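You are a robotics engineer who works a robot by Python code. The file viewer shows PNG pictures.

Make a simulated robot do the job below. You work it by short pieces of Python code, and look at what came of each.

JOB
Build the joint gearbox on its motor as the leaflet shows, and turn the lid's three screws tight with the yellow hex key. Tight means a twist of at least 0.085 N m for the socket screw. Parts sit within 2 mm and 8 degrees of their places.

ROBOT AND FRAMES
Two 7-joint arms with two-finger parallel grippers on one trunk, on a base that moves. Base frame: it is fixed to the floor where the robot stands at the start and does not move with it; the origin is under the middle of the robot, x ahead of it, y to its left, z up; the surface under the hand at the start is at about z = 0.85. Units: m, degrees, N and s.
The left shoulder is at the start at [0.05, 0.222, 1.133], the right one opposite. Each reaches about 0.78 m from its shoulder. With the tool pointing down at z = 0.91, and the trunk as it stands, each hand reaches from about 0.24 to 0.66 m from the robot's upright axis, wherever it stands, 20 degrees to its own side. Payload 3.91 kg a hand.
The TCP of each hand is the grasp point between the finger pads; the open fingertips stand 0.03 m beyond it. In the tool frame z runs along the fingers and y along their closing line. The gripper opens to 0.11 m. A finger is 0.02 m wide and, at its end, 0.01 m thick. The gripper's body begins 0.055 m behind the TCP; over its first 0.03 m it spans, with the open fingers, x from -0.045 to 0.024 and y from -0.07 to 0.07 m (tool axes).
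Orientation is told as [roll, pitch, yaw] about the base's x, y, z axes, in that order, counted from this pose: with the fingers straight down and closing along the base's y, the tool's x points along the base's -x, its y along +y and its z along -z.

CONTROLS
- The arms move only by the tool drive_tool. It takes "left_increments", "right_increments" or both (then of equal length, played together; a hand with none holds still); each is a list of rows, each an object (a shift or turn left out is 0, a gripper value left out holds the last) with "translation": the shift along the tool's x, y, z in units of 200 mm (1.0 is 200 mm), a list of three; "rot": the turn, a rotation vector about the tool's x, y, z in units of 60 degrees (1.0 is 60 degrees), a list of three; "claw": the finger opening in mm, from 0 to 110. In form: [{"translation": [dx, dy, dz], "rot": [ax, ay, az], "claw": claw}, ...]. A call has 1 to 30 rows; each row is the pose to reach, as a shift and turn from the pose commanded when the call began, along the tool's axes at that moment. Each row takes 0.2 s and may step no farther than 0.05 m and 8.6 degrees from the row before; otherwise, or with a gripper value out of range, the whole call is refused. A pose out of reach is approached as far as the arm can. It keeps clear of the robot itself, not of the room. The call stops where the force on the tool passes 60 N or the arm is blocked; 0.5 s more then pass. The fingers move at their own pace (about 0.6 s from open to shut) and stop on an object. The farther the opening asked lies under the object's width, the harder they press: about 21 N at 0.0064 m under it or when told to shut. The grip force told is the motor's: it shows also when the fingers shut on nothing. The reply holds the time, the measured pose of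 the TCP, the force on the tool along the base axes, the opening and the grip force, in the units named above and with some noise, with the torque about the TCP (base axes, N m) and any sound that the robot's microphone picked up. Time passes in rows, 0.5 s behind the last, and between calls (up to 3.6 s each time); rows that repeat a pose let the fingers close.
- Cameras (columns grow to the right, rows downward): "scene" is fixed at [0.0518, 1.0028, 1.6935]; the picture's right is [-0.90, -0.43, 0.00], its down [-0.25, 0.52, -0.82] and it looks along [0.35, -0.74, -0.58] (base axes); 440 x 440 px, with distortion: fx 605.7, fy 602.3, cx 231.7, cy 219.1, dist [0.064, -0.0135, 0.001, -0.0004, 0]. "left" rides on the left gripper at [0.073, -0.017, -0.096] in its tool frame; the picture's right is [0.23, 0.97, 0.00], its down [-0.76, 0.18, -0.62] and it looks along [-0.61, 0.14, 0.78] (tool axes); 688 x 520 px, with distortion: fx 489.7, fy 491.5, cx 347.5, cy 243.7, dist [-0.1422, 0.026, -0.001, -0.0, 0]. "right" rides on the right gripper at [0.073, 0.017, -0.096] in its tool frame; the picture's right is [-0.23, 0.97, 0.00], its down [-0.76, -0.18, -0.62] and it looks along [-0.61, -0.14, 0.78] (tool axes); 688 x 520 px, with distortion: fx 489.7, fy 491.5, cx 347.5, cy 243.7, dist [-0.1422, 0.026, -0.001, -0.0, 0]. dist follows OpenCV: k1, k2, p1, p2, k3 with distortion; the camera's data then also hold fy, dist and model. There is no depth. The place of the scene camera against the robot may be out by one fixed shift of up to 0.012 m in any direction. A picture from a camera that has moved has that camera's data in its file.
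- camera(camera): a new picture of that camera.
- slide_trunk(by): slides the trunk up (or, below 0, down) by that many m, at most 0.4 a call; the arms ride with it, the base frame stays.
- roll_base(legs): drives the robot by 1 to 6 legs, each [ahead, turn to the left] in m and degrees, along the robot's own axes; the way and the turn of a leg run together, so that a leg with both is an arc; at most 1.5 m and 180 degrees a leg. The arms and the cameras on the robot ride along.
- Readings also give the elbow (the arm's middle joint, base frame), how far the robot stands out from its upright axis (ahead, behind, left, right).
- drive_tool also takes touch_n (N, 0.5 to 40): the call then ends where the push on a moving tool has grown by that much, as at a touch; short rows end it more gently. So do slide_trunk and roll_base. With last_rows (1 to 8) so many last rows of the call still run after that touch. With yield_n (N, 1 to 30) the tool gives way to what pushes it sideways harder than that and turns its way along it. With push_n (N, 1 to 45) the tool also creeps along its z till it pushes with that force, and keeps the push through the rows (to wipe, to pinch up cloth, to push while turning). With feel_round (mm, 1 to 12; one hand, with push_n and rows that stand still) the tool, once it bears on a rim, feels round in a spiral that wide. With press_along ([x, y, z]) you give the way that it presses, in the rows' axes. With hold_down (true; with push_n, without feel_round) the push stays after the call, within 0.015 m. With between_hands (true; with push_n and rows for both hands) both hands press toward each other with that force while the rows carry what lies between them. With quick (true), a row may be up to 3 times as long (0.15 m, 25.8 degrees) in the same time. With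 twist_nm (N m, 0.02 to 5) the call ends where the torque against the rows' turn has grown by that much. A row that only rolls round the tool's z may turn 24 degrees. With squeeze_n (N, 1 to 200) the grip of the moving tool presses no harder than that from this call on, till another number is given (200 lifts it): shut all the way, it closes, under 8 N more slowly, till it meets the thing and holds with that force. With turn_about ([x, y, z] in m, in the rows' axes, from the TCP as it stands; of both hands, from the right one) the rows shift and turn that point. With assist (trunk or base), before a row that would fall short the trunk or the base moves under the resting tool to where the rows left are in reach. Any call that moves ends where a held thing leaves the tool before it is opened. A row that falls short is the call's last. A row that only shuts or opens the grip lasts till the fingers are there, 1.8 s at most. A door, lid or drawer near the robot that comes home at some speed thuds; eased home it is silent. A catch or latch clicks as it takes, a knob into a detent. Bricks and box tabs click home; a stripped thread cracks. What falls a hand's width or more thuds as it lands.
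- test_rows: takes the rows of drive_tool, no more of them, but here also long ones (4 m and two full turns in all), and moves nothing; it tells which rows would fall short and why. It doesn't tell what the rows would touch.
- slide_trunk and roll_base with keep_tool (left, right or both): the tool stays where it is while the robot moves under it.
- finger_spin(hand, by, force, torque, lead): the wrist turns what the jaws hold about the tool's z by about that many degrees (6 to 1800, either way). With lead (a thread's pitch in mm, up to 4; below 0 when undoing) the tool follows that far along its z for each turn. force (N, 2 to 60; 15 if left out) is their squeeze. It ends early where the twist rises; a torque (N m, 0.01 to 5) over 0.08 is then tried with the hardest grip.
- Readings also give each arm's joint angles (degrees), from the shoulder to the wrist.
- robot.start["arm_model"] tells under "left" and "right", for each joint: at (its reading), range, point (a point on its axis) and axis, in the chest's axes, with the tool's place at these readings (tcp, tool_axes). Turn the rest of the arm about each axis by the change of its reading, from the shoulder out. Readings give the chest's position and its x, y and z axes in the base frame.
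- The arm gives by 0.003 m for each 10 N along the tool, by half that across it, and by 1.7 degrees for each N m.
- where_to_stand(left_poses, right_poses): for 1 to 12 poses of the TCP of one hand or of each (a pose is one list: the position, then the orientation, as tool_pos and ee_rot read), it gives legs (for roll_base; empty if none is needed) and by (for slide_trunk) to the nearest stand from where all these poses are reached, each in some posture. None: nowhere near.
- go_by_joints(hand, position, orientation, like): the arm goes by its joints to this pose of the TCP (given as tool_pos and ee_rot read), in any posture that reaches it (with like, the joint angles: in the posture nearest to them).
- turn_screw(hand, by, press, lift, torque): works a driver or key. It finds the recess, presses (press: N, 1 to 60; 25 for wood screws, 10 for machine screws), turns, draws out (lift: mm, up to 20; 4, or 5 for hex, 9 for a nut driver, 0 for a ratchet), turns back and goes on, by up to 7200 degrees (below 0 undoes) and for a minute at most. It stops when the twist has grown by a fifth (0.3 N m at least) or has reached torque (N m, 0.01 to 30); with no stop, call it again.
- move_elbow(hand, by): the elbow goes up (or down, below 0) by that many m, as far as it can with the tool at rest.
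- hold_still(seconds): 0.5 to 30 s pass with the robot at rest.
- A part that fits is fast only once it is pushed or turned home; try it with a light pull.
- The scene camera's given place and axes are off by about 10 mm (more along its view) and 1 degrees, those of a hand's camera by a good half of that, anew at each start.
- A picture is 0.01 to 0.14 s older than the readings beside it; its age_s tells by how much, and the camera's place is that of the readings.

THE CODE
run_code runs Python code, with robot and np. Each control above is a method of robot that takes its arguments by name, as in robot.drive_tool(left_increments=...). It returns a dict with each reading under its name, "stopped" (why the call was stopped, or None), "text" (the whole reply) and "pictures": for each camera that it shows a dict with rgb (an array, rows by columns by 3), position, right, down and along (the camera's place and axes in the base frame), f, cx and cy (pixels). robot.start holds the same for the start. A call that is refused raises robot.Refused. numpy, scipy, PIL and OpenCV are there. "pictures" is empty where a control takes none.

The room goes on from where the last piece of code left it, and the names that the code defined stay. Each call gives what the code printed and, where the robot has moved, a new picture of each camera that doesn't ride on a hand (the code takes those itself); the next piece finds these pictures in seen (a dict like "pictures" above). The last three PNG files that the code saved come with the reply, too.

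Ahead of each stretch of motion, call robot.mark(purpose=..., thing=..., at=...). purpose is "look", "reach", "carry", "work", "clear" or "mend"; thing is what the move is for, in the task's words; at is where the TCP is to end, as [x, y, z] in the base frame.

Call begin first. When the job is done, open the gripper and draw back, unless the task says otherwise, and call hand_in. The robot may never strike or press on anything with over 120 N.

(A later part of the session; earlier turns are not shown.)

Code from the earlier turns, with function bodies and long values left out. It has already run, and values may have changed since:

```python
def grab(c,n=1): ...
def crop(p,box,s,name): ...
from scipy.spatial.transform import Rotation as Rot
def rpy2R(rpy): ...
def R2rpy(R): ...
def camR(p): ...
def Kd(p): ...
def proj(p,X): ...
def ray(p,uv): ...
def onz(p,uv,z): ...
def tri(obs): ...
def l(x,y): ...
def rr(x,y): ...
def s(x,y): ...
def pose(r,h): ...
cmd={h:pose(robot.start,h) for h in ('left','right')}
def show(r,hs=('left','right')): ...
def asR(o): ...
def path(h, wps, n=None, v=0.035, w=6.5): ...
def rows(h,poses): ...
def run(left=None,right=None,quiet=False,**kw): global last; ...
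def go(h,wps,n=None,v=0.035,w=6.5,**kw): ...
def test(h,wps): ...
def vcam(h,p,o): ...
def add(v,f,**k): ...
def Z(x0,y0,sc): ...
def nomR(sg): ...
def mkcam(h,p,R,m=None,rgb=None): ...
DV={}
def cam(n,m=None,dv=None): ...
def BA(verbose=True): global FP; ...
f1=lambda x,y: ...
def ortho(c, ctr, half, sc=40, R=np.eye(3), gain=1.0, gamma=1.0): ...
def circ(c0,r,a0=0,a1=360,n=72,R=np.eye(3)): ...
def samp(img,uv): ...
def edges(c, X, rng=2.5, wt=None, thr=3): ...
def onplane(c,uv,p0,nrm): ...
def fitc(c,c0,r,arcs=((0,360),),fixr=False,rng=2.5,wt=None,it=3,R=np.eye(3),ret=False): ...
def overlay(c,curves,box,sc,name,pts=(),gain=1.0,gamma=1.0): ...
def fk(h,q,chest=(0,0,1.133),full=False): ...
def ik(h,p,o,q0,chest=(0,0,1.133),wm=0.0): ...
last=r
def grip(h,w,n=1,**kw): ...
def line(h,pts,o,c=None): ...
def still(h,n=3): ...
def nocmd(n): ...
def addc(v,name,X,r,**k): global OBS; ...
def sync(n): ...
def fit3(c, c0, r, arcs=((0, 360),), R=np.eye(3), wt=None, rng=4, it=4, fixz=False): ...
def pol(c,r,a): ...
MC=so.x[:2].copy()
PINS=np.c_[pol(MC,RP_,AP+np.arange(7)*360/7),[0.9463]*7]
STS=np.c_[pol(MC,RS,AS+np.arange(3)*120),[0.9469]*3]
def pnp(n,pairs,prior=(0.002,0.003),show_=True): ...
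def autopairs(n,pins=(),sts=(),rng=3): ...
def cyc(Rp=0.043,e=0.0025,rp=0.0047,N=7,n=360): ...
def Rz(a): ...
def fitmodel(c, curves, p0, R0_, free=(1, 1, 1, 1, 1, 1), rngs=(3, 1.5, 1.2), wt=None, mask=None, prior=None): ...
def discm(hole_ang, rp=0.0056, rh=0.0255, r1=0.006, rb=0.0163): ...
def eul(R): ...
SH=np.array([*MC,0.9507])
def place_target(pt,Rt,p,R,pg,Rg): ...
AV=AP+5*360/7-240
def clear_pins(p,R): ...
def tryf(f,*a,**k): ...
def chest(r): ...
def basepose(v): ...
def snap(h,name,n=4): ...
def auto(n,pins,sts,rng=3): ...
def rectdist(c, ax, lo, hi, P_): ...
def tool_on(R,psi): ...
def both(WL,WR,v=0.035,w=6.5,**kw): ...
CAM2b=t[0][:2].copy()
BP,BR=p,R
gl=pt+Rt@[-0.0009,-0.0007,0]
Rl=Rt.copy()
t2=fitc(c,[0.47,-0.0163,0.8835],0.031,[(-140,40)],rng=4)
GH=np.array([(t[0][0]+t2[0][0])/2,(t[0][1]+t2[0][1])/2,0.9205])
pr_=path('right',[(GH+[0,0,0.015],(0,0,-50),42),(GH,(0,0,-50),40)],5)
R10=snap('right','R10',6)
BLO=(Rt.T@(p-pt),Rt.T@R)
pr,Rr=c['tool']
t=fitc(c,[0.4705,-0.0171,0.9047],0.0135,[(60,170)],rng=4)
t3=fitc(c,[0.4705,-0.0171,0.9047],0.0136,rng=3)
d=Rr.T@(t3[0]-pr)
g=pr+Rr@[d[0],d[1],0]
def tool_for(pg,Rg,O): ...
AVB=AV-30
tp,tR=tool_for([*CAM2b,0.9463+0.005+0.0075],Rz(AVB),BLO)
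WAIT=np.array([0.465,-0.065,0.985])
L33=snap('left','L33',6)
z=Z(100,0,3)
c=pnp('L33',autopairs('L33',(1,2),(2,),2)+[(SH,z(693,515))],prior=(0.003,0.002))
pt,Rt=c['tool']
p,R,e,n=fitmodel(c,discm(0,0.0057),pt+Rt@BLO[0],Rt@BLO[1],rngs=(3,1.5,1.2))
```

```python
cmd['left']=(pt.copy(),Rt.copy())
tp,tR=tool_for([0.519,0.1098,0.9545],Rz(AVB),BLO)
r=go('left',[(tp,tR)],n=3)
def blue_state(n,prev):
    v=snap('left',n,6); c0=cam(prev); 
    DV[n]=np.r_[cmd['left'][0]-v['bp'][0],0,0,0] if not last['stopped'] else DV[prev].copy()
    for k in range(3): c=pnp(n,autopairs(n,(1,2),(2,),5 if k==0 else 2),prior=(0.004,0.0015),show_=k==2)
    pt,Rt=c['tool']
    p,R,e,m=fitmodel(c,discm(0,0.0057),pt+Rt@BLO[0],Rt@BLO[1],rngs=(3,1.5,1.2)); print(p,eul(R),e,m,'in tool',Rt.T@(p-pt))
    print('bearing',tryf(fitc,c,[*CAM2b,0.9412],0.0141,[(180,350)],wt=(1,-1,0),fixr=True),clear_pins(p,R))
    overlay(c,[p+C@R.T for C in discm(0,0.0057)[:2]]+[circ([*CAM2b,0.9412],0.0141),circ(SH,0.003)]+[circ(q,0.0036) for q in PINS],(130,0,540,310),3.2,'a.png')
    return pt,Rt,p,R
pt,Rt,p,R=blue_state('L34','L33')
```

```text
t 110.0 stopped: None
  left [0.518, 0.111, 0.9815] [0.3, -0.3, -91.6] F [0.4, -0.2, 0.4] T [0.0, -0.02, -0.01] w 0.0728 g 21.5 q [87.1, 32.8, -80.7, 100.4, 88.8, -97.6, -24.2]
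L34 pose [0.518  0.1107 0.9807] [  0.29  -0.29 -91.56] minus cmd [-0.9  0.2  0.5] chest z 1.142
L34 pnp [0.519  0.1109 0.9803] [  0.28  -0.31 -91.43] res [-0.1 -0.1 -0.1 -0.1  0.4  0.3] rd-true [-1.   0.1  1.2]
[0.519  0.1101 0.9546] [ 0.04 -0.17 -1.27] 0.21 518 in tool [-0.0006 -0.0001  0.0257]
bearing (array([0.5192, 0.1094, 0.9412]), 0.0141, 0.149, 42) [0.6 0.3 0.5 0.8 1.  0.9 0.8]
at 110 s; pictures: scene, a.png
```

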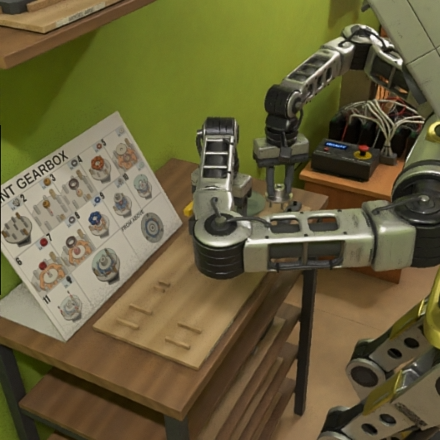

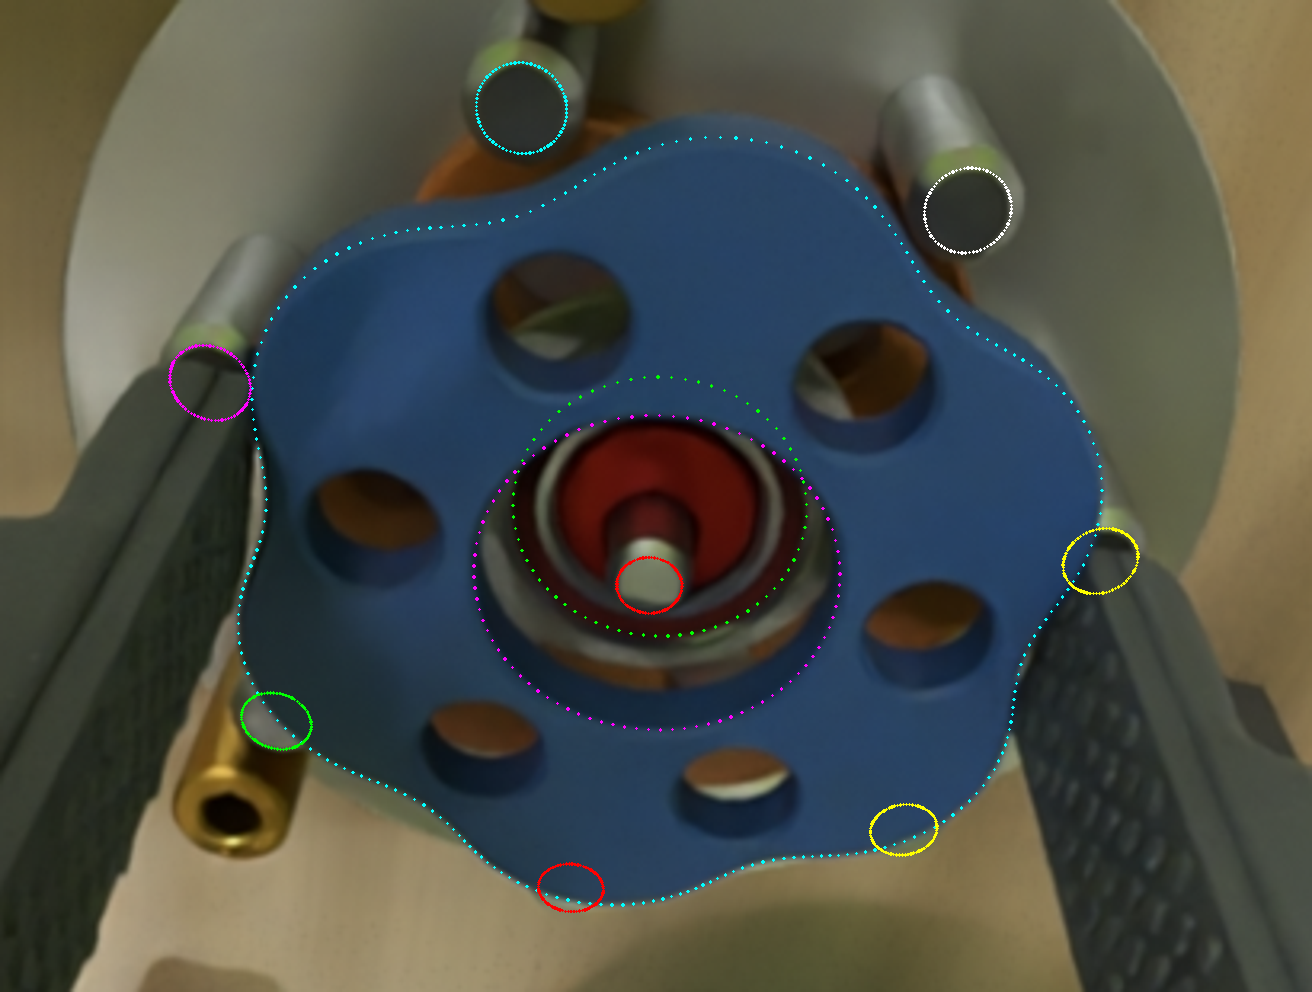

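```python
cmd['left']=(pt.copy(),Rt.copy())
T=pt+[0,-0.0005,0]
r=run(left=line('left',[(T[0],T[1],z) for z in (0.9792,0.978,0.977)],Rt),touch_n=3)
pt,Rt,p,R=blue_state('L35','L34')
if clear_pins(p,R).min()>0.0 and p[2]<0.9525:
    cmd['left']=(pt.copy(),Rt.copy())
    robot.mark(purpose='clear',thing='blue disc',at=pt.tolist())
    r=grip('left',80)
    L36=snap('left','L36',6); crop(L36,(100,0,600,330),3,'b.png')
```

```text
t 111.0 stopped: None
  left [0.5173, 0.1114, 0.98] [0.3, -0.3, -91.6] F [0.0, -0.7, -0.5] T [0.01, 0.03, 0.01] w 0.0728 g 21.0 q [86.8, 33.0, -80.9, 100.6, 88.5, -97.3, -24.3]
L35 pose [0.5183 0.1115 0.9785] [  0.32  -0.29 -91.55] minus cmd [-0.7  1.2  1.5] chest z 1.142
L35 pnp [0.5188 0.1119 0.9778] [  0.31  -0.32 -91.43] res [-0.2 -0.1 -0.  -0.2  0.4  0.4] rd-true [-1.5 -0.5  2.2]
[0.5188 0.1111 0.9521] [ 0.07 -0.19 -1.26] 0.21 521 in tool [-0.0006 -0.      0.0257]
bearing (array([0.5193, 0.1093, 0.9412]), 0.0141, 0.122, 42) [ 1.  -0.3 -0.4  0.8  1.6  1.9  1.7]
at 111 s; pictures: scene, a.png
```

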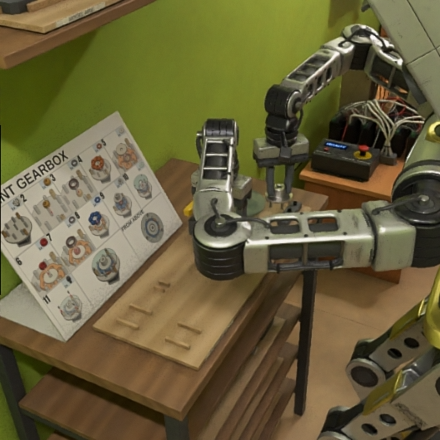

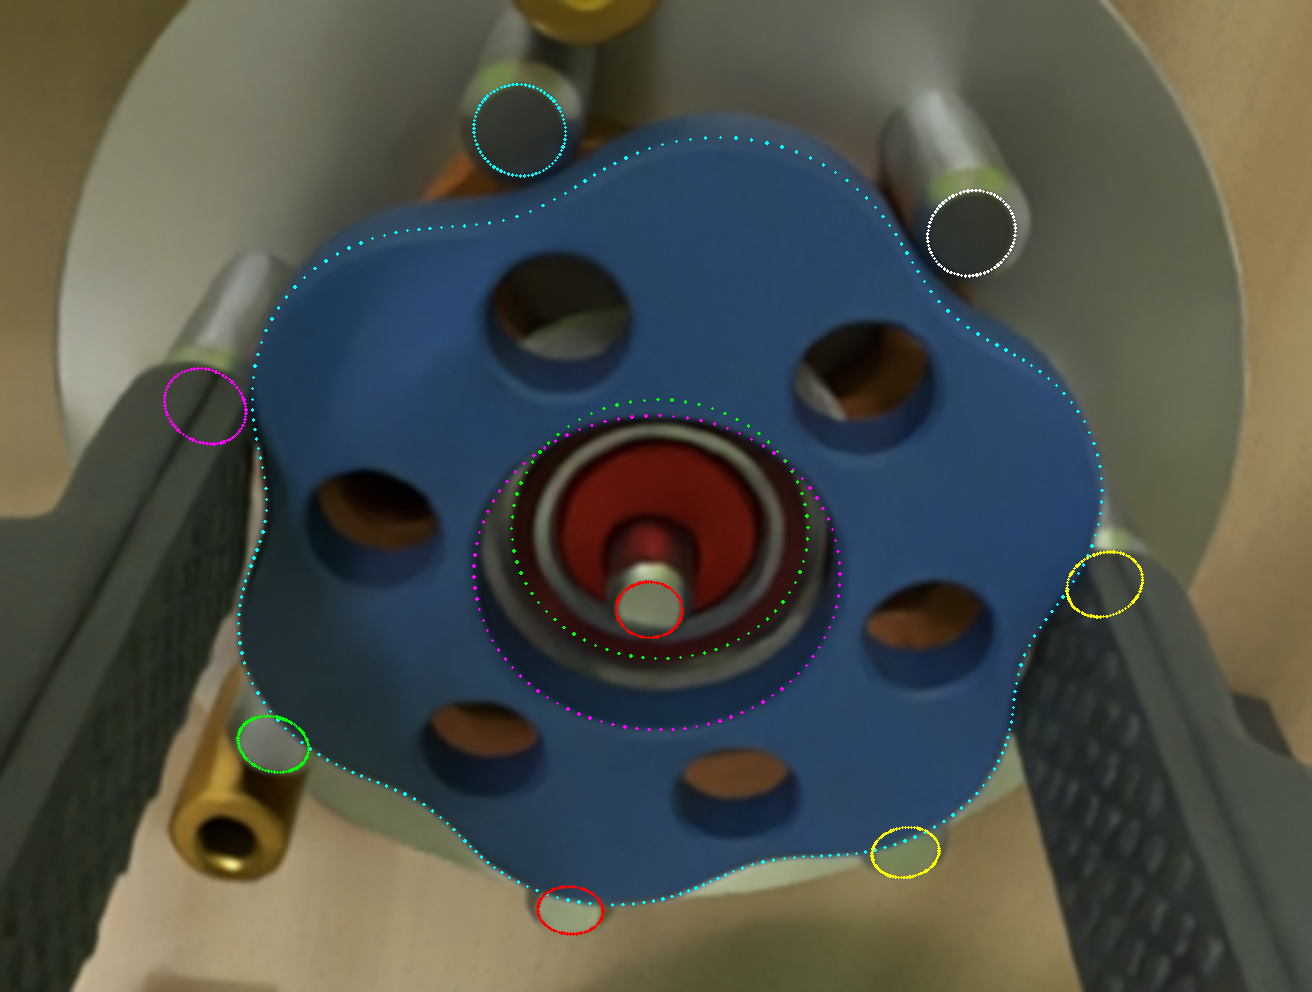

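```python
cmd['left']=(pt.copy(),Rt.copy())
T=pt+[0.0003,-0.0014,0]
r=run(left=line('left',[(T[0],T[1],z) for z in (0.9776,0.9768)],Rt))
pt,Rt,p,R=blue_state('L36','L35')
if clear_pins(p,R).min()>0.0 and p[2]<0.9525:
    cmd['left']=(pt.copy(),Rt.copy())
    robot.mark(purpose='clear',thing='blue disc',at=pt.tolist())
    r=grip('left',80)
    L37=snap('left','L37',6); crop(L37,(100,0,600,330),3,'b.png')
```

```text
t 111.7 stopped: None
  left [0.5185, 0.1098, 0.9784] [0.3, -0.3, -91.5] F [0.3, -1.1, 1.4] T [-0.03, 0.05, 0.04] w 0.0728 g 20.9 q [86.7, 32.7, -80.9, 100.2, 88.4, -97.3, -24.3]
L36 pose [0.5191 0.1107 0.9774] [  0.25  -0.28 -91.49] minus cmd [0.  0.3 0.6] chest z 1.142
L36 pnp [0.5196 0.1105 0.977 ] [  0.23  -0.29 -91.43] res [-0.1 -0.3  0.   0.1  0.1  0.2] rd-true [-1.1 -0.7  1.4]
[0.5197 0.1097 0.9513] [ 0.09 -0.12 -1.29] 0.21 526 in tool [-0.0006 -0.0001  0.0257]
bearing (array([0.5191, 0.1093, 0.9412]), 0.0141, 0.126, 42) [-0.2  0.2  1.2  1.4  1.1  0.6  0.1]
at 112 s; pictures: scene, a.png
```

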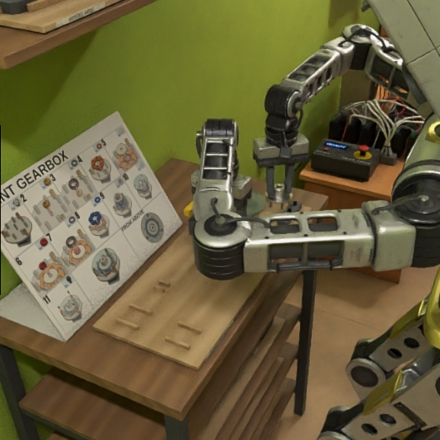

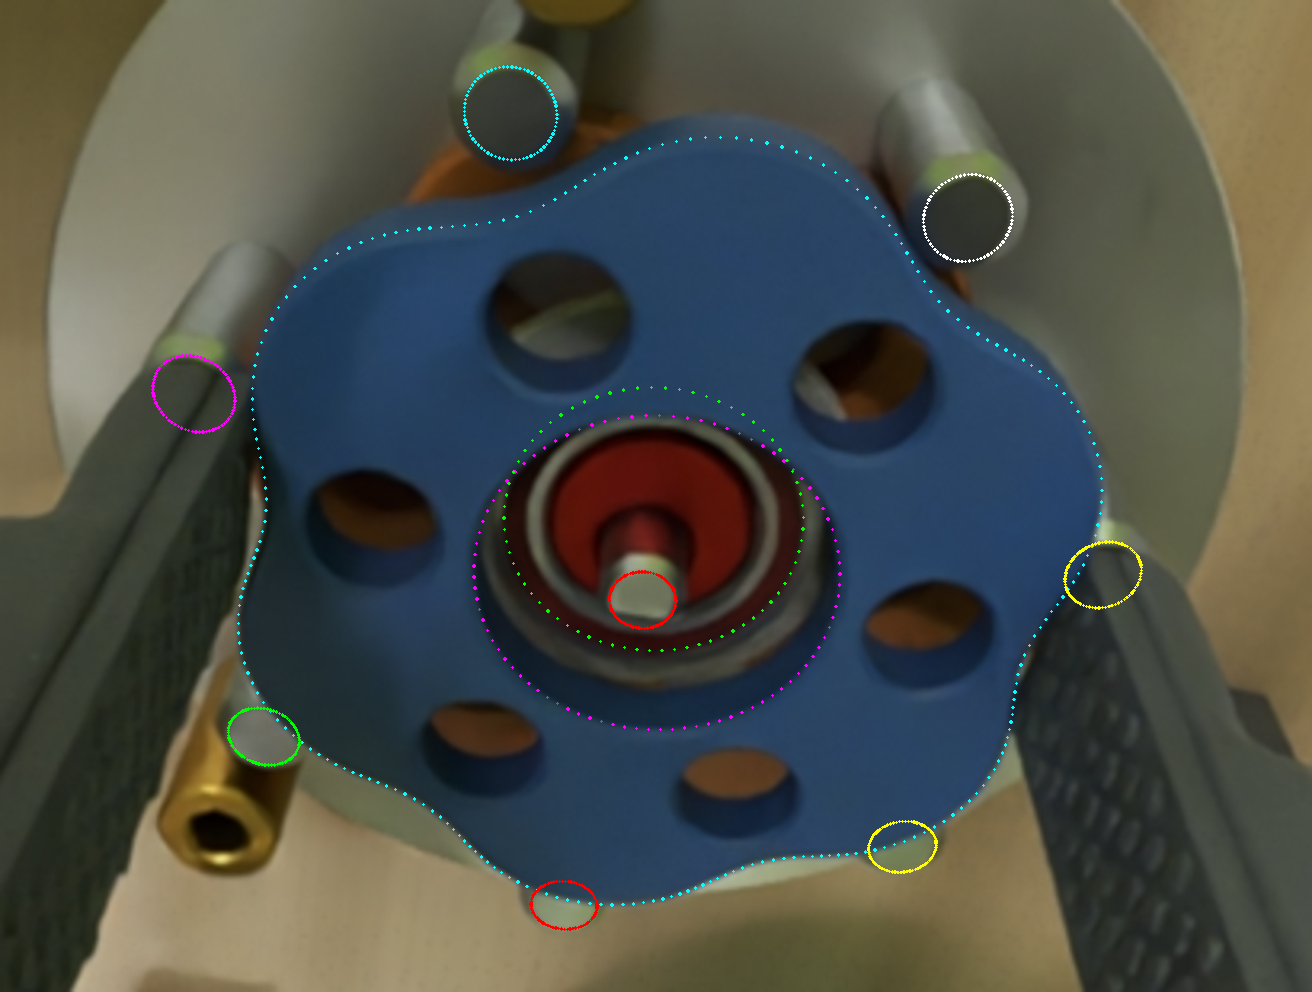

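```python
cmd['left']=(pt.copy(),Rt.copy())
robot.mark(purpose='clear',thing='blue disc',at=pt.tolist())
g=pt+[-0.0003,0,0]
r=run(left=[(g,Rt,None),(g,Rt,80)])
L37=snap('left','L37',6); DV['L37']=DV['L36'].copy()
c=auto('L37',(1,2,5,6),(2,),3); pt,Rt=c['tool']
p,R,e,m=fitmodel(c,discm(0,0.0057),[*CAM2b,0.9402],Rz(AVB),rngs=(4,1.5,1.2)); print(p,eul(R),e,m)
BLUE=(p.copy(),R.copy())
crop(L37,(100,0,600,330),3,'a.png')
```

```text
t 112.4 stopped: None
  left [0.5186, 0.1106, 0.9798] [-0.1, 0.1, -91.4] F [0.1, -0.4, 0.3] T [-0.01, 0.02, 0.0] w 0.0798 g 0.0 q [86.9, 32.3, -81.0, 99.8, 88.6, -97.8, -24.3]
L37 pose [0.519  0.1104 0.9786] [ -0.06   0.13 -91.44] minus cmd [-0.4 -0.   1.6] chest z 1.142
L37 pnp [0.5199 0.1103 0.9778] [ -0.06   0.11 -91.25] res [-0.3  0.2  0.  -0.2  0.3 -0.2  0.1  0.1 -0.1  0.2] rd-true [-1.3  0.3  2. ]
[0.5193 0.1096 0.9407] [-0.13  0.15 -0.07] 0.23 481
at 112 s; pictures: scene, a.png
```

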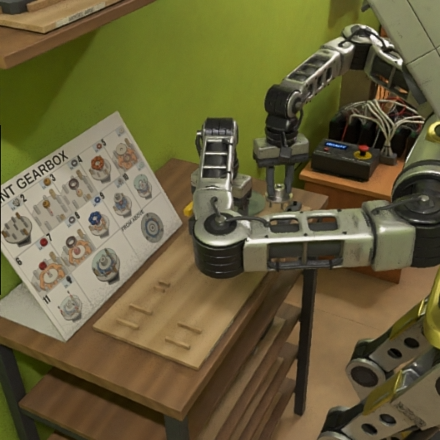

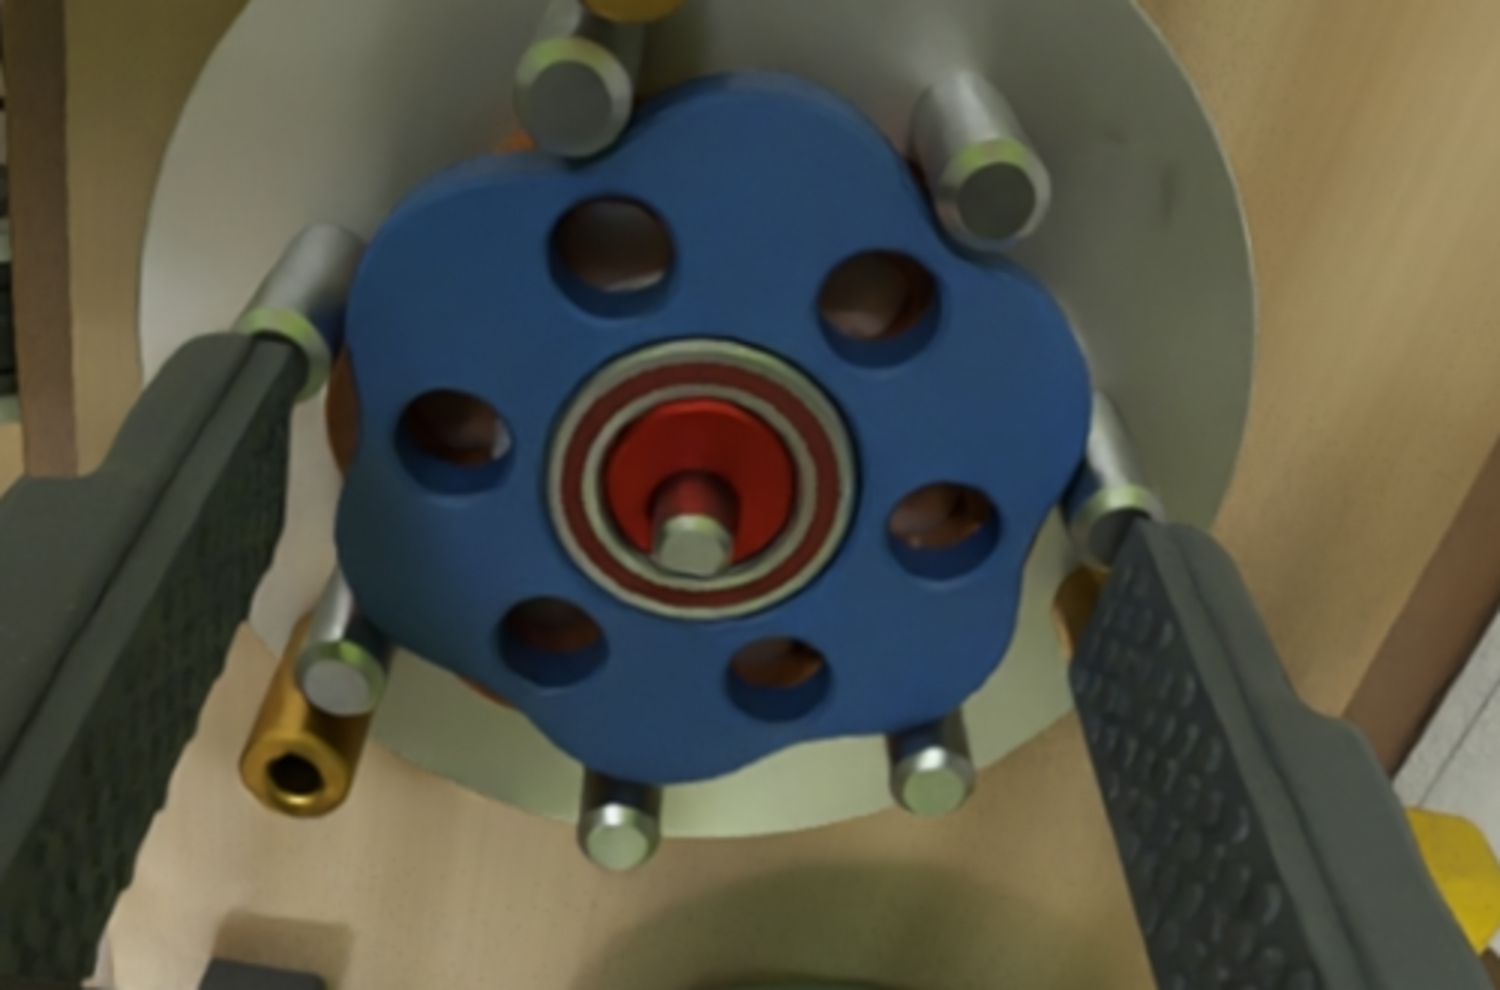

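```python
cmd['left']=(pt.copy(),Rt.copy())
c=cam('R11'); pr,Rr=c['tool']
t=fitc(c,[0.4713,-0.0165,0.9047],0.0139,rng=3); print(t,Rr.T@(t[0]-pr)); HC=t[0].copy()
def hubm(a): return [circ([0,0,0],0.0139),circ([0,0,-0.0212],0.031)]+[circ([0.0255*np.cos(np.radians(a+60*k)),0.0255*np.sin(np.radians(a+60*k)),-0.0428],0.003,n=24) for k in range(6)]
overlay(c,[HC+C for C in hubm(8.2)],(290,45,440,125),9,'a.png',gamma=0.7)
c=cam('R3'); overlay(c,[np.array([0.4703,-0.0163,0.9047])+C for C in hubm(8.2)],(60,60,180,250),6,'b.png',gamma=0.7)
print(fitc(c,[0.4703,-0.0163,0.8835],0.031,[(-50,100)],fixr=True))
PARK=(np.array([0.525,0.262,0.99]),Rot.from_euler('x',-35,degrees=True).as_matrix()@rpy2R([0,0,-97]))
print(R2rpy(PARK[1]),proj(mkcam('left',*PARK),[[*MC,0.947],[*MC,1.0],*STS]).round())
test('left',[(pt+[0,0,0.025],Rt,85),(PARK[0],PARK[1],100)])
```

```text
(array([ 0.4716, -0.0156,  0.9047]), np.float64(0.013877728648946033), 0.161, 83) [-0.0003  0.0001  0.0142]
(array([ 0.4701, -0.0156,  0.8835]), 0.031, 0.149, 36)
[  4.8775 -34.7015 -98.5247] [[311. 243.]
 [304. 337.]
 [399. 256.]
 [282. 208.]
 [251. 255.]]
every row is in reach
at 112 s; pictures: scene, a.png, b.png
```

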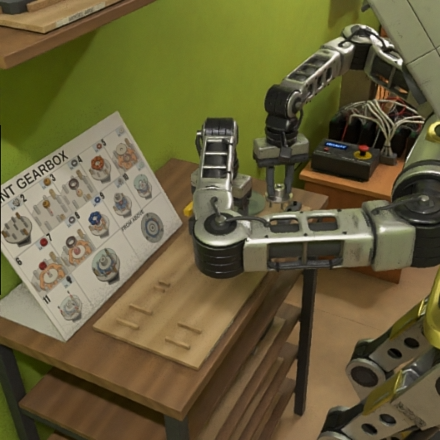

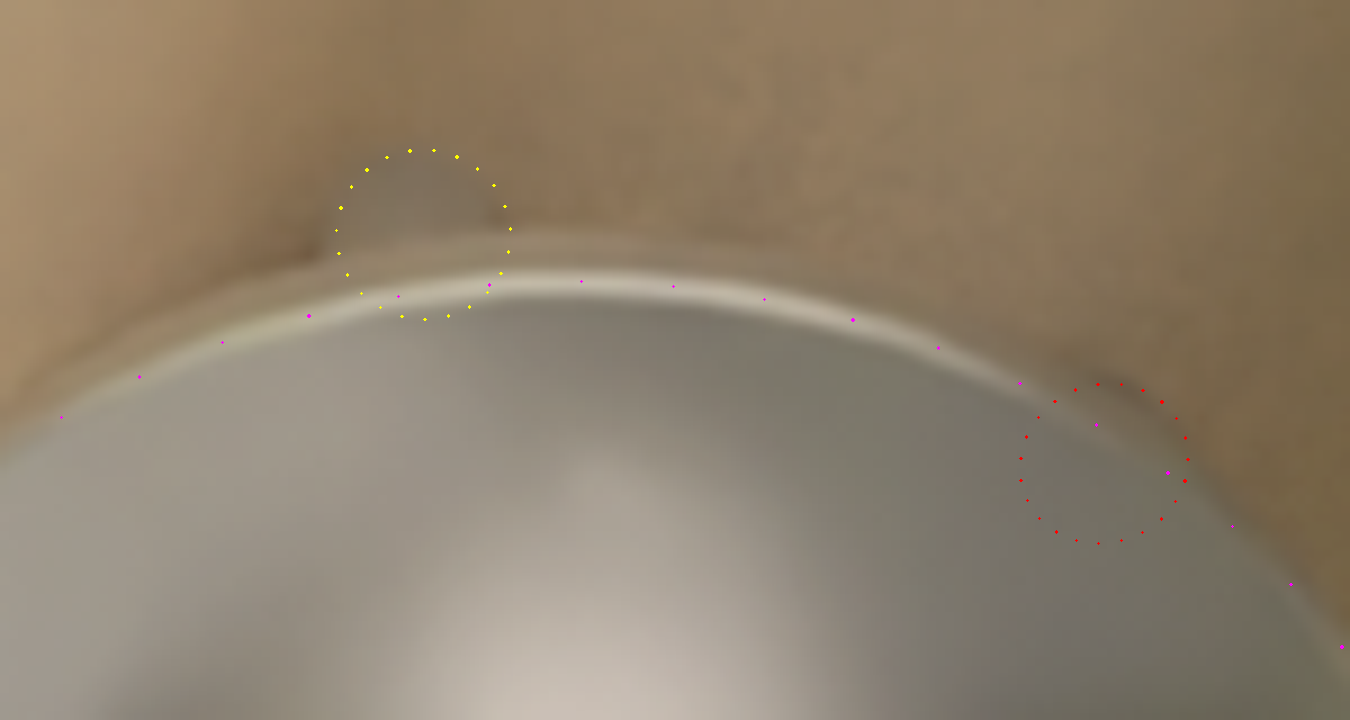

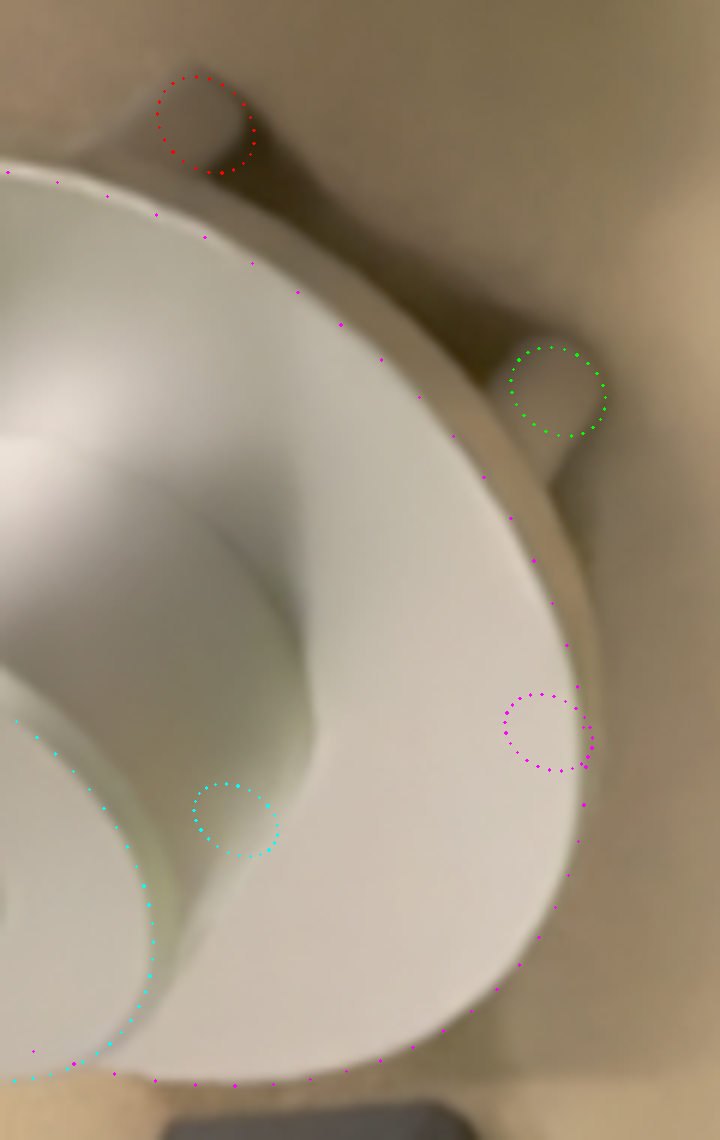

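```python
HO=(np.array([-0.0003,0.0001,0.0142]),Rr.T@Rz(9.2))
Rw=snap('right','Rw'); sync('Rw')
tp,tR=tool_for([*MC,0.9455+0.0437],Rz(-0.7),HO); print(tp,R2rpy(tR))
robot.mark(purpose='carry',thing='output hub',at=tp.tolist())
pl=path('left',[(pt+[0,0.005,0.025],Rt,85),(PARK[0],PARK[1],100)],v=0.035); 
prr=path('right',[((0.472,-0.04,1.015),(0,0,-52)),((0.505,0.07,1.025),tR),(tp+[0,0,0.012],tR),(tp,tR)],v=0.025)
k=3; prr=[(cmd['right'][0],cmd['right'][1],None)]*k+prr
n=max(len(pl),len(prr)); pl=pl+[pl[-1]]*(n-len(pl)); prr=prr+[prr[-1]]*(n-len(prr)); print(n)
r=run(left=pl,right=prr)
R12=snap('right','R12',6); crop(R12,(130,0,580,320),3,'a.png')
L38=snap('left','L38',6); crop(L38,(170,130,450,370),5,'b.png')
```

```text
Rw pose [ 0.4642 -0.0635  0.9838] [  0.05   0.05 -49.85] minus cmd [-0.8  1.5 -1.2] chest z 1.142
sync [-0.8348  1.4801 -1.2343] [ 0.4642 -0.0635  0.9838] [  0.0498   0.0546 -49.8485]
[0.5186 0.1075 1.0034] [  0.0377   0.0277 -59.7326]
14
t 115.5 stopped: None
  left [0.5235, 0.2615, 0.9904] [5.5, -34.4, -98.9] F [-0.1, -0.2, 0.0] T [0.0, 0.01, -0.01] w 0.0995 g 0.1 q [70.4, 65.6, -63.7, 96.1, 113.2, -81.9, -68.9]
  right [0.5191, 0.1082, 1.007] [0.0, -0.2, -59.8] F [0.1, -0.5, -1.0] T [0.0, -0.01, 0.02] w 0.0294 g 21.1 q [102.6, -7.7, -96.7, 65.9, -75.2, 87.6, -47.7]
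R12 pose [0.519  0.1083 1.0063] [ -0.01  -0.1  -59.7 ] minus cmd [0.5 0.8 2.9] chest z 1.142
L38 pose [0.524  0.2611 0.9899] [  5.48 -34.37 -98.95] minus cmd [-1.  -0.9 -0.1] chest z 1.142
at 116 s; pictures: scene, a.png, b.png
```

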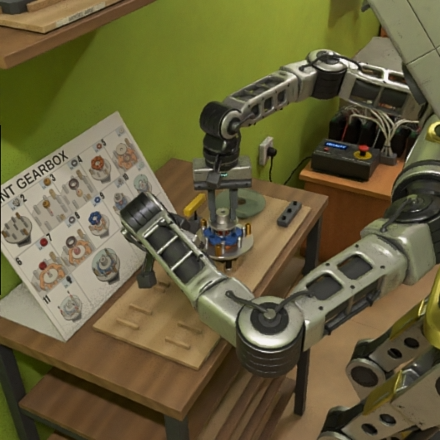

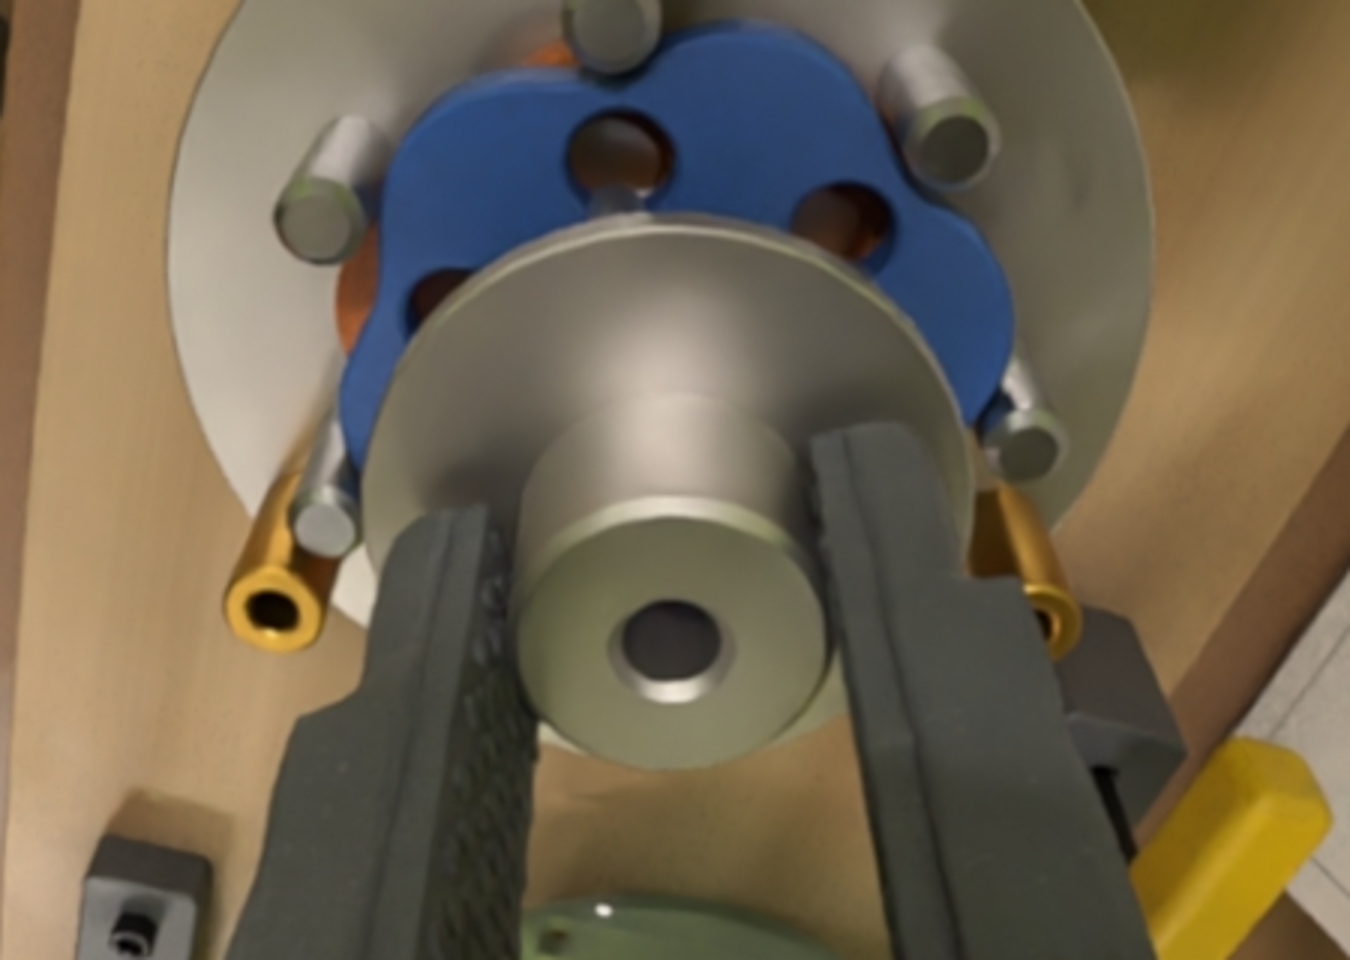

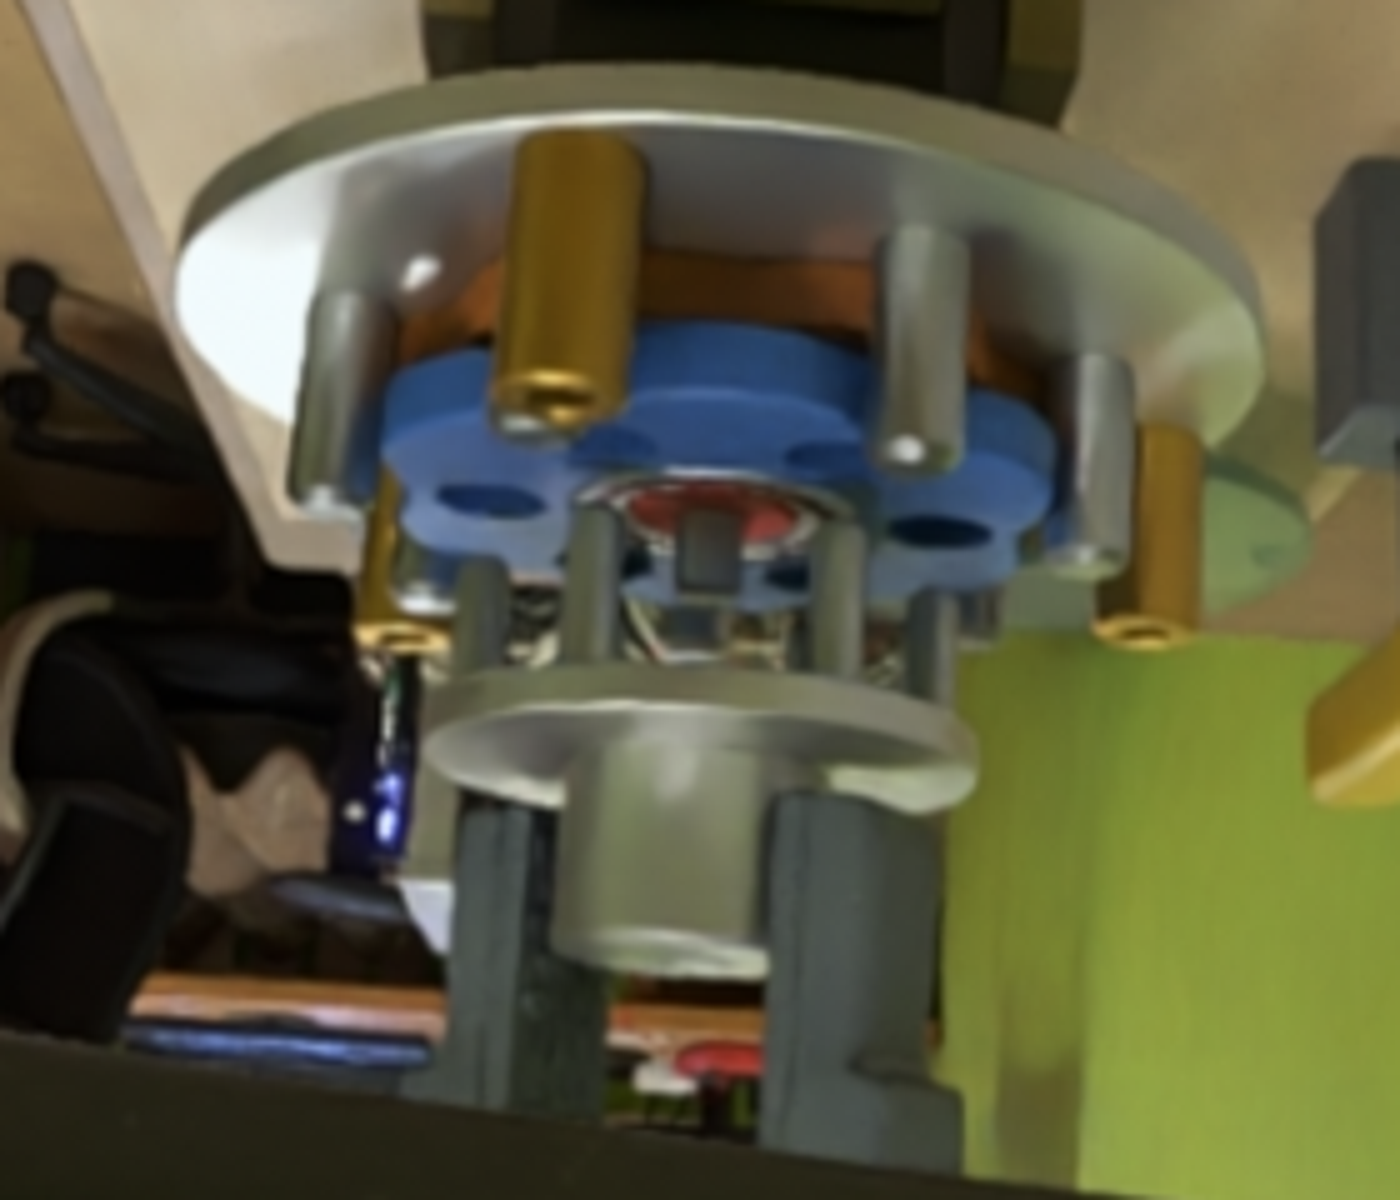

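```python
DV['R12']=DV['R8'].copy()
c=auto('R12',(0,1,2,3,4),(2,),5); pr,Rr=c['tool']
t=fitc(c,pr+Rr@HO[0],0.0139,rng=3); print(t,Rr.T@(t[0]-pr)); t2=fitc(c,pr+Rr@(HO[0]+[0,0,0.0212]),0.031,[(50,190)],rng=3,fixr=True); print(t2,Rr.T@(t2[0]-pr))
z=Z(170,130,5)
cl=pnp('L38',[(STS[1],z(560,400)),(STS[0],z(1148,633)),(STS[2],z(403,637)),(PINS[1],z(918,461)),(PINS[0],z(1085,565)),(PINS[3],z(327,503))],prior=(0.002,0.002))
def hubpins(a): 
    out=[]
    for k in range(6):
        c0=np.array([0.0255*np.cos(np.radians(a+60*k)),0.0255*np.sin(np.radians(a+60*k)),0])
        out.append(np.vstack([c0+[s_*0.003,0,zz] for s_ in(-1,1) for zz in np.linspace(-0.0437,-0.027,12)]))
    return out
hp,hR=pr+Rr@HO[0],Rr@HO[1]; print(hp,eul(hR))
overlay(cl,[hp+C@hR.T for C in hubm(0)[:2]+hubpins(0)]+[BLUE[0]+C@BLUE[1].T for C in discm(0)[2:]]+[circ(q,0.0036,n=20) for q in PINS],(225,195,410,335),7.5,'a.png')
```

```text
R12 pnp [0.5196 0.107  1.0046] [ -0.04  -0.16 -59.58] res [ 0.  -0.   0.  -0.2 -0.3  0.5  0.4 -0.7 -0.1 -0.   0.1  0.3] rd-true [-0.5  1.2  2.4]
(array([0.5198, 0.1067, 0.9904]), np.float64(0.013925757678149766), 0.169, 83) [-0.0004  0.0001  0.0142]
(array([0.5198, 0.1063, 0.9692]), 0.031, 0.128, 32) [-0.0007 -0.0002  0.0354]
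L38 pnp [0.5246 0.2608 0.9902] [  5.5  -34.33 -98.82] res [-0.4 -1.4  0.1 -0.5  0.1 -0.7 -1.2  0.9  0.5  0.4  0.4  0.9] rd-true [-1.1  0.7  0.2]
[0.5198 0.1068 0.9904] [-0.2  -0.02 -0.55]
at 116 s; pictures: a.png
```

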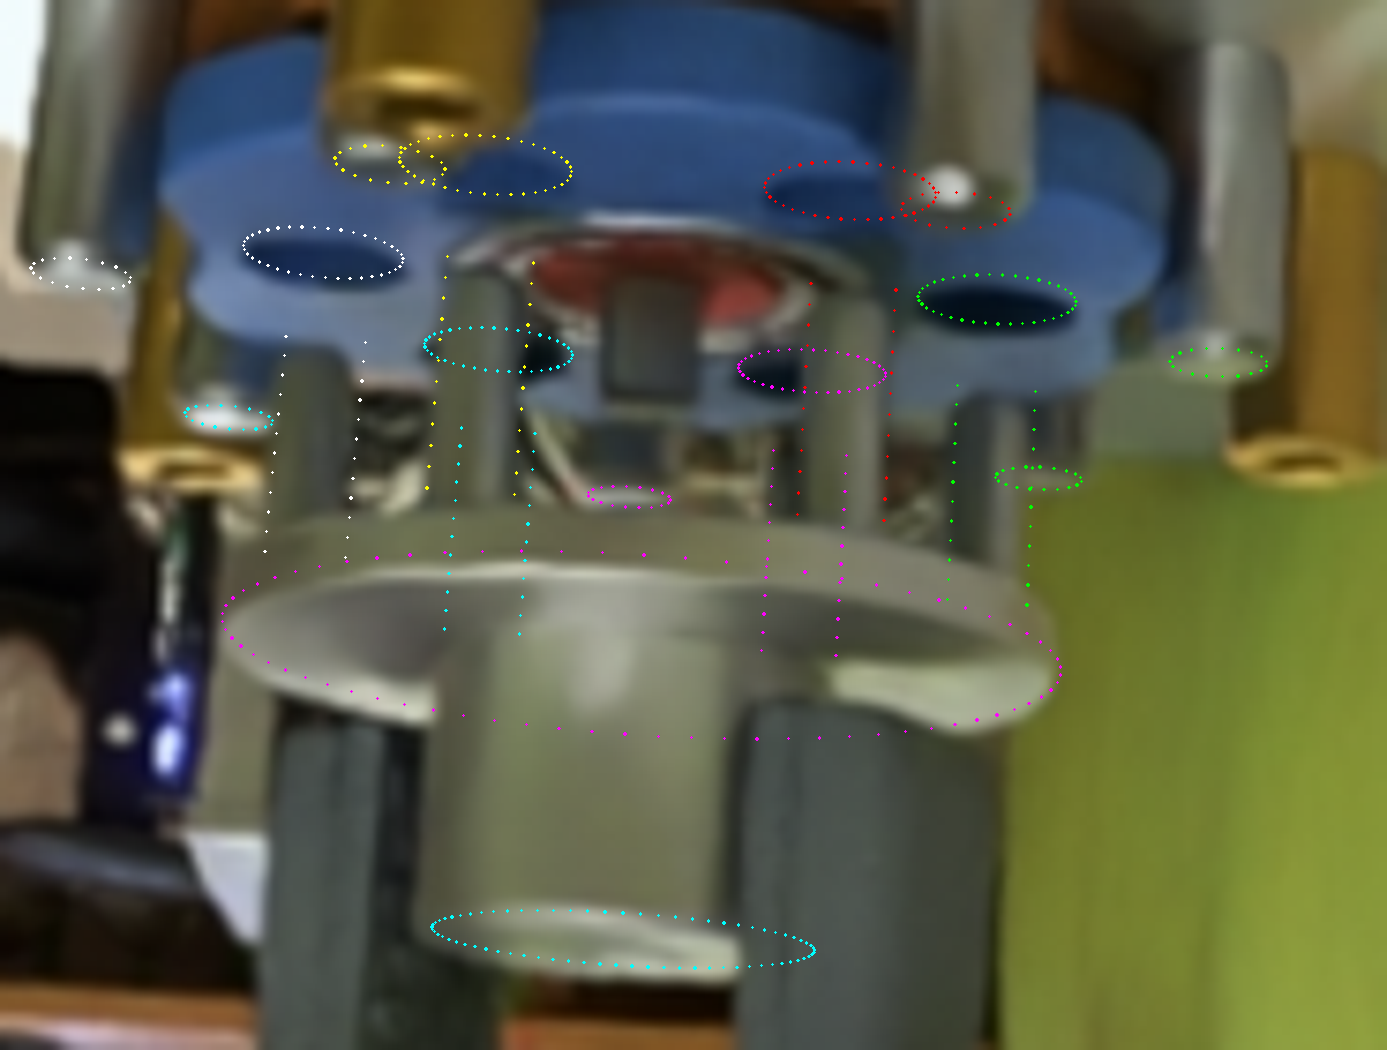

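```python
cmd['right']=(pr.copy(),Rr.copy())
tp,tR=tool_for([0.5190,0.1076,0.99],Rz(-0.7),HO)
r=run(right=line('right',[(tp[0],tp[1],z) for z in (1.003,1.000,0.998,0.996,0.9945)],tR),touch_n=4)
def hub_state(n,prev):
    v=snap('right',n,6); DV[n]=DV[prev].copy()
    c=auto(n,(0,1,2,3,4),(2,),5); pr,Rr=c['tool']
    t=fitc(c,pr+Rr@HO[0],0.0139,rng=3); print(t,Rr.T@(t[0]-pr),'off',(t[0][:2]-MC)*1e3,'yaw',eul(Rr@HO[1]))
    return pr,Rr,t[0]
pr,Rr,hp=hub_state('R13','R12')
L39=snap('left','L39',4); crop(L39,(170,130,450,370),4,'b.png')
```

```text
t 116.9 stopped: None
  right [0.5176, 0.1064, 0.9943] [0.0, -0.1, -60.2] F [0.0, 0.4, -1.1] T [0.01, -0.01, 0.0] w 0.0294 g 20.7 q [101.5, -7.6, -97.5, 66.8, -76.0, 86.3, -46.5]
R13 pose [0.5181 0.1065 0.9939] [ -0.04  -0.07 -60.18] minus cmd [-0.7 -1.3 -0.6] chest z 1.142
R13 pnp [0.5181 0.1069 0.9925] [  0.06  -0.13 -60.14] res [ 0.3  0.1 -0.1  0.  -0.6  0.1  0.3 -0.7  0.1  0.2  0.  -0.1] rd-true [-0.5 -0.5  1.8]
(array([0.5185, 0.1064, 0.9783]), np.float64(0.014069073955348187), 0.155, 84) [-0.0006  0.0001  0.0142] off [-0.3262 -0.9474] yaw [-0.13 -0.1  -1.1 ]
L39 pose [0.524  0.2608 0.99  ] [  5.49 -34.38 -98.98] minus cmd [-1.  -1.2 -0. ] chest z 1.142
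at 117 s; pictures: scene, b.png
```

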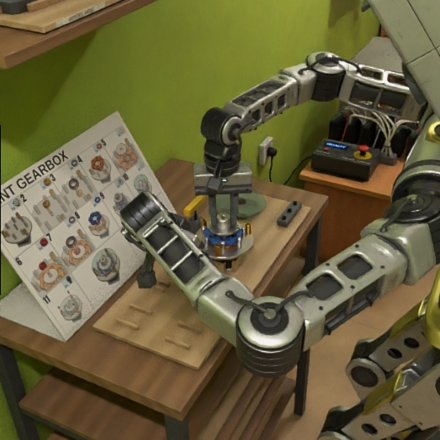

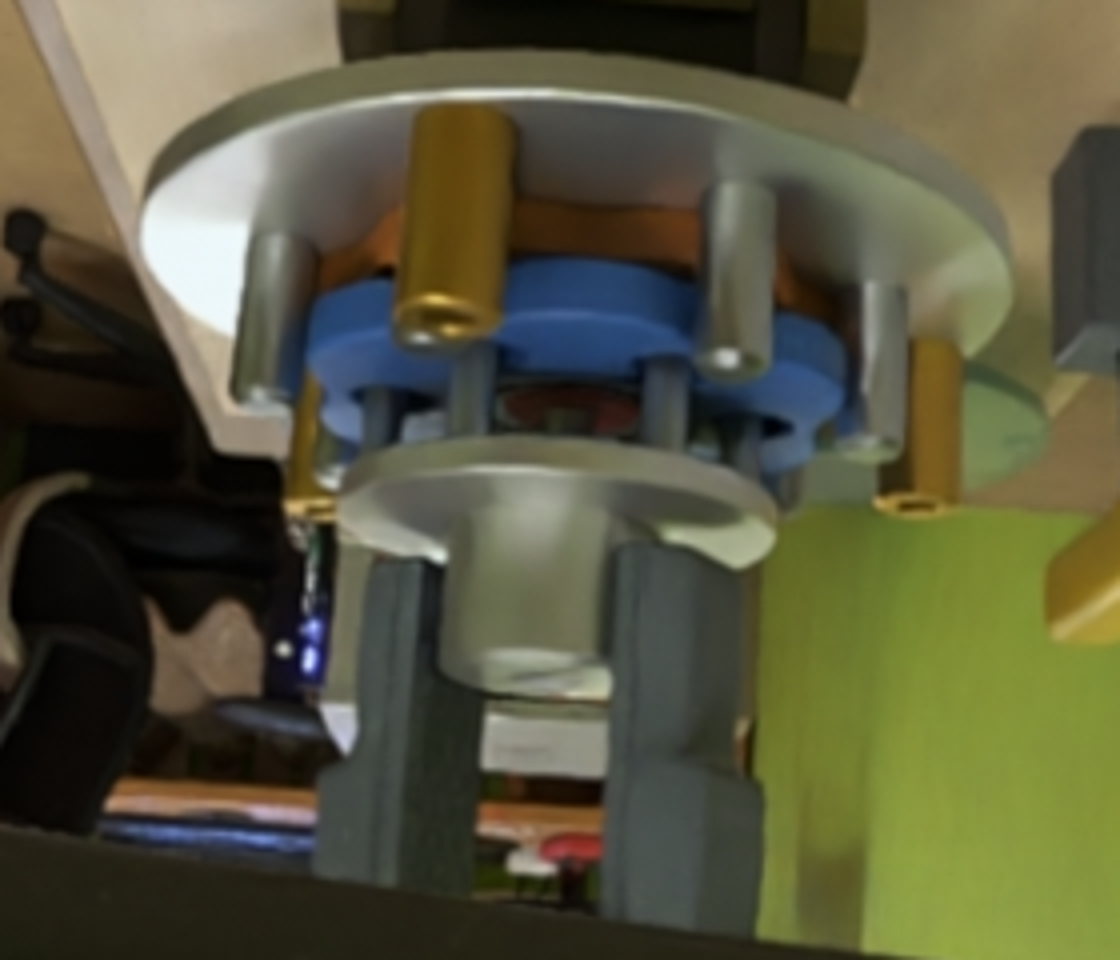

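```python
cmd['right']=(pr.copy(),Rr.copy())
T=pr+[0.0003,0.0007,0]; tR=Rz(0.3)@Rr
robot.mark(purpose='carry',thing='output hub',at=[T[0],T[1],0.981])
r=run(right=line('right',[(T[0],T[1],z) for z in (0.992,0.9905,0.989,0.987,0.985,0.983,0.9815,0.980,0.9785)],tR),touch_n=6)
pr,Rr,hp=hub_state('R14','R13')
L40=snap('left','L40',4); crop(L40,(170,130,450,370),4,'b.png')
```

```text
t 119.2 stopped: None
  right [0.5182, 0.1075, 0.9817] [0.2, -0.1, -59.7] F [0.0, 0.4, 1.7] T [0.06, -0.05, 0.02] w 0.0294 g 21.1 q [100.2, -7.6, -98.3, 66.9, -76.9, 85.1, -47.1]
R14 pose [0.5187 0.1074 0.9819] [  0.16  -0.06 -59.65] minus cmd [ 0.3 -0.2  3.4] chest z 1.142
R14 pnp [0.5191 0.1071 0.9803] [  0.25  -0.13 -59.57] res [ 0.1  0.1 -0.   0.  -0.4  0.   0.1 -0.7  0.   0.4  0.2 -0.1] rd-true [-0.9  0.4  1.4]
(array([0.5195, 0.1067, 0.9661]), np.float64(0.01399738560553577), 0.141, 84) [-0.0005  0.0001  0.0142] off [ 0.6748 -0.6442] yaw [-0.03 -0.26 -0.54]
L40 pose [0.5239 0.2608 0.99  ] [  5.49 -34.38 -98.99] minus cmd [-1.1 -1.2  0. ] chest z 1.142
at 119 s; pictures: scene, b.png
```

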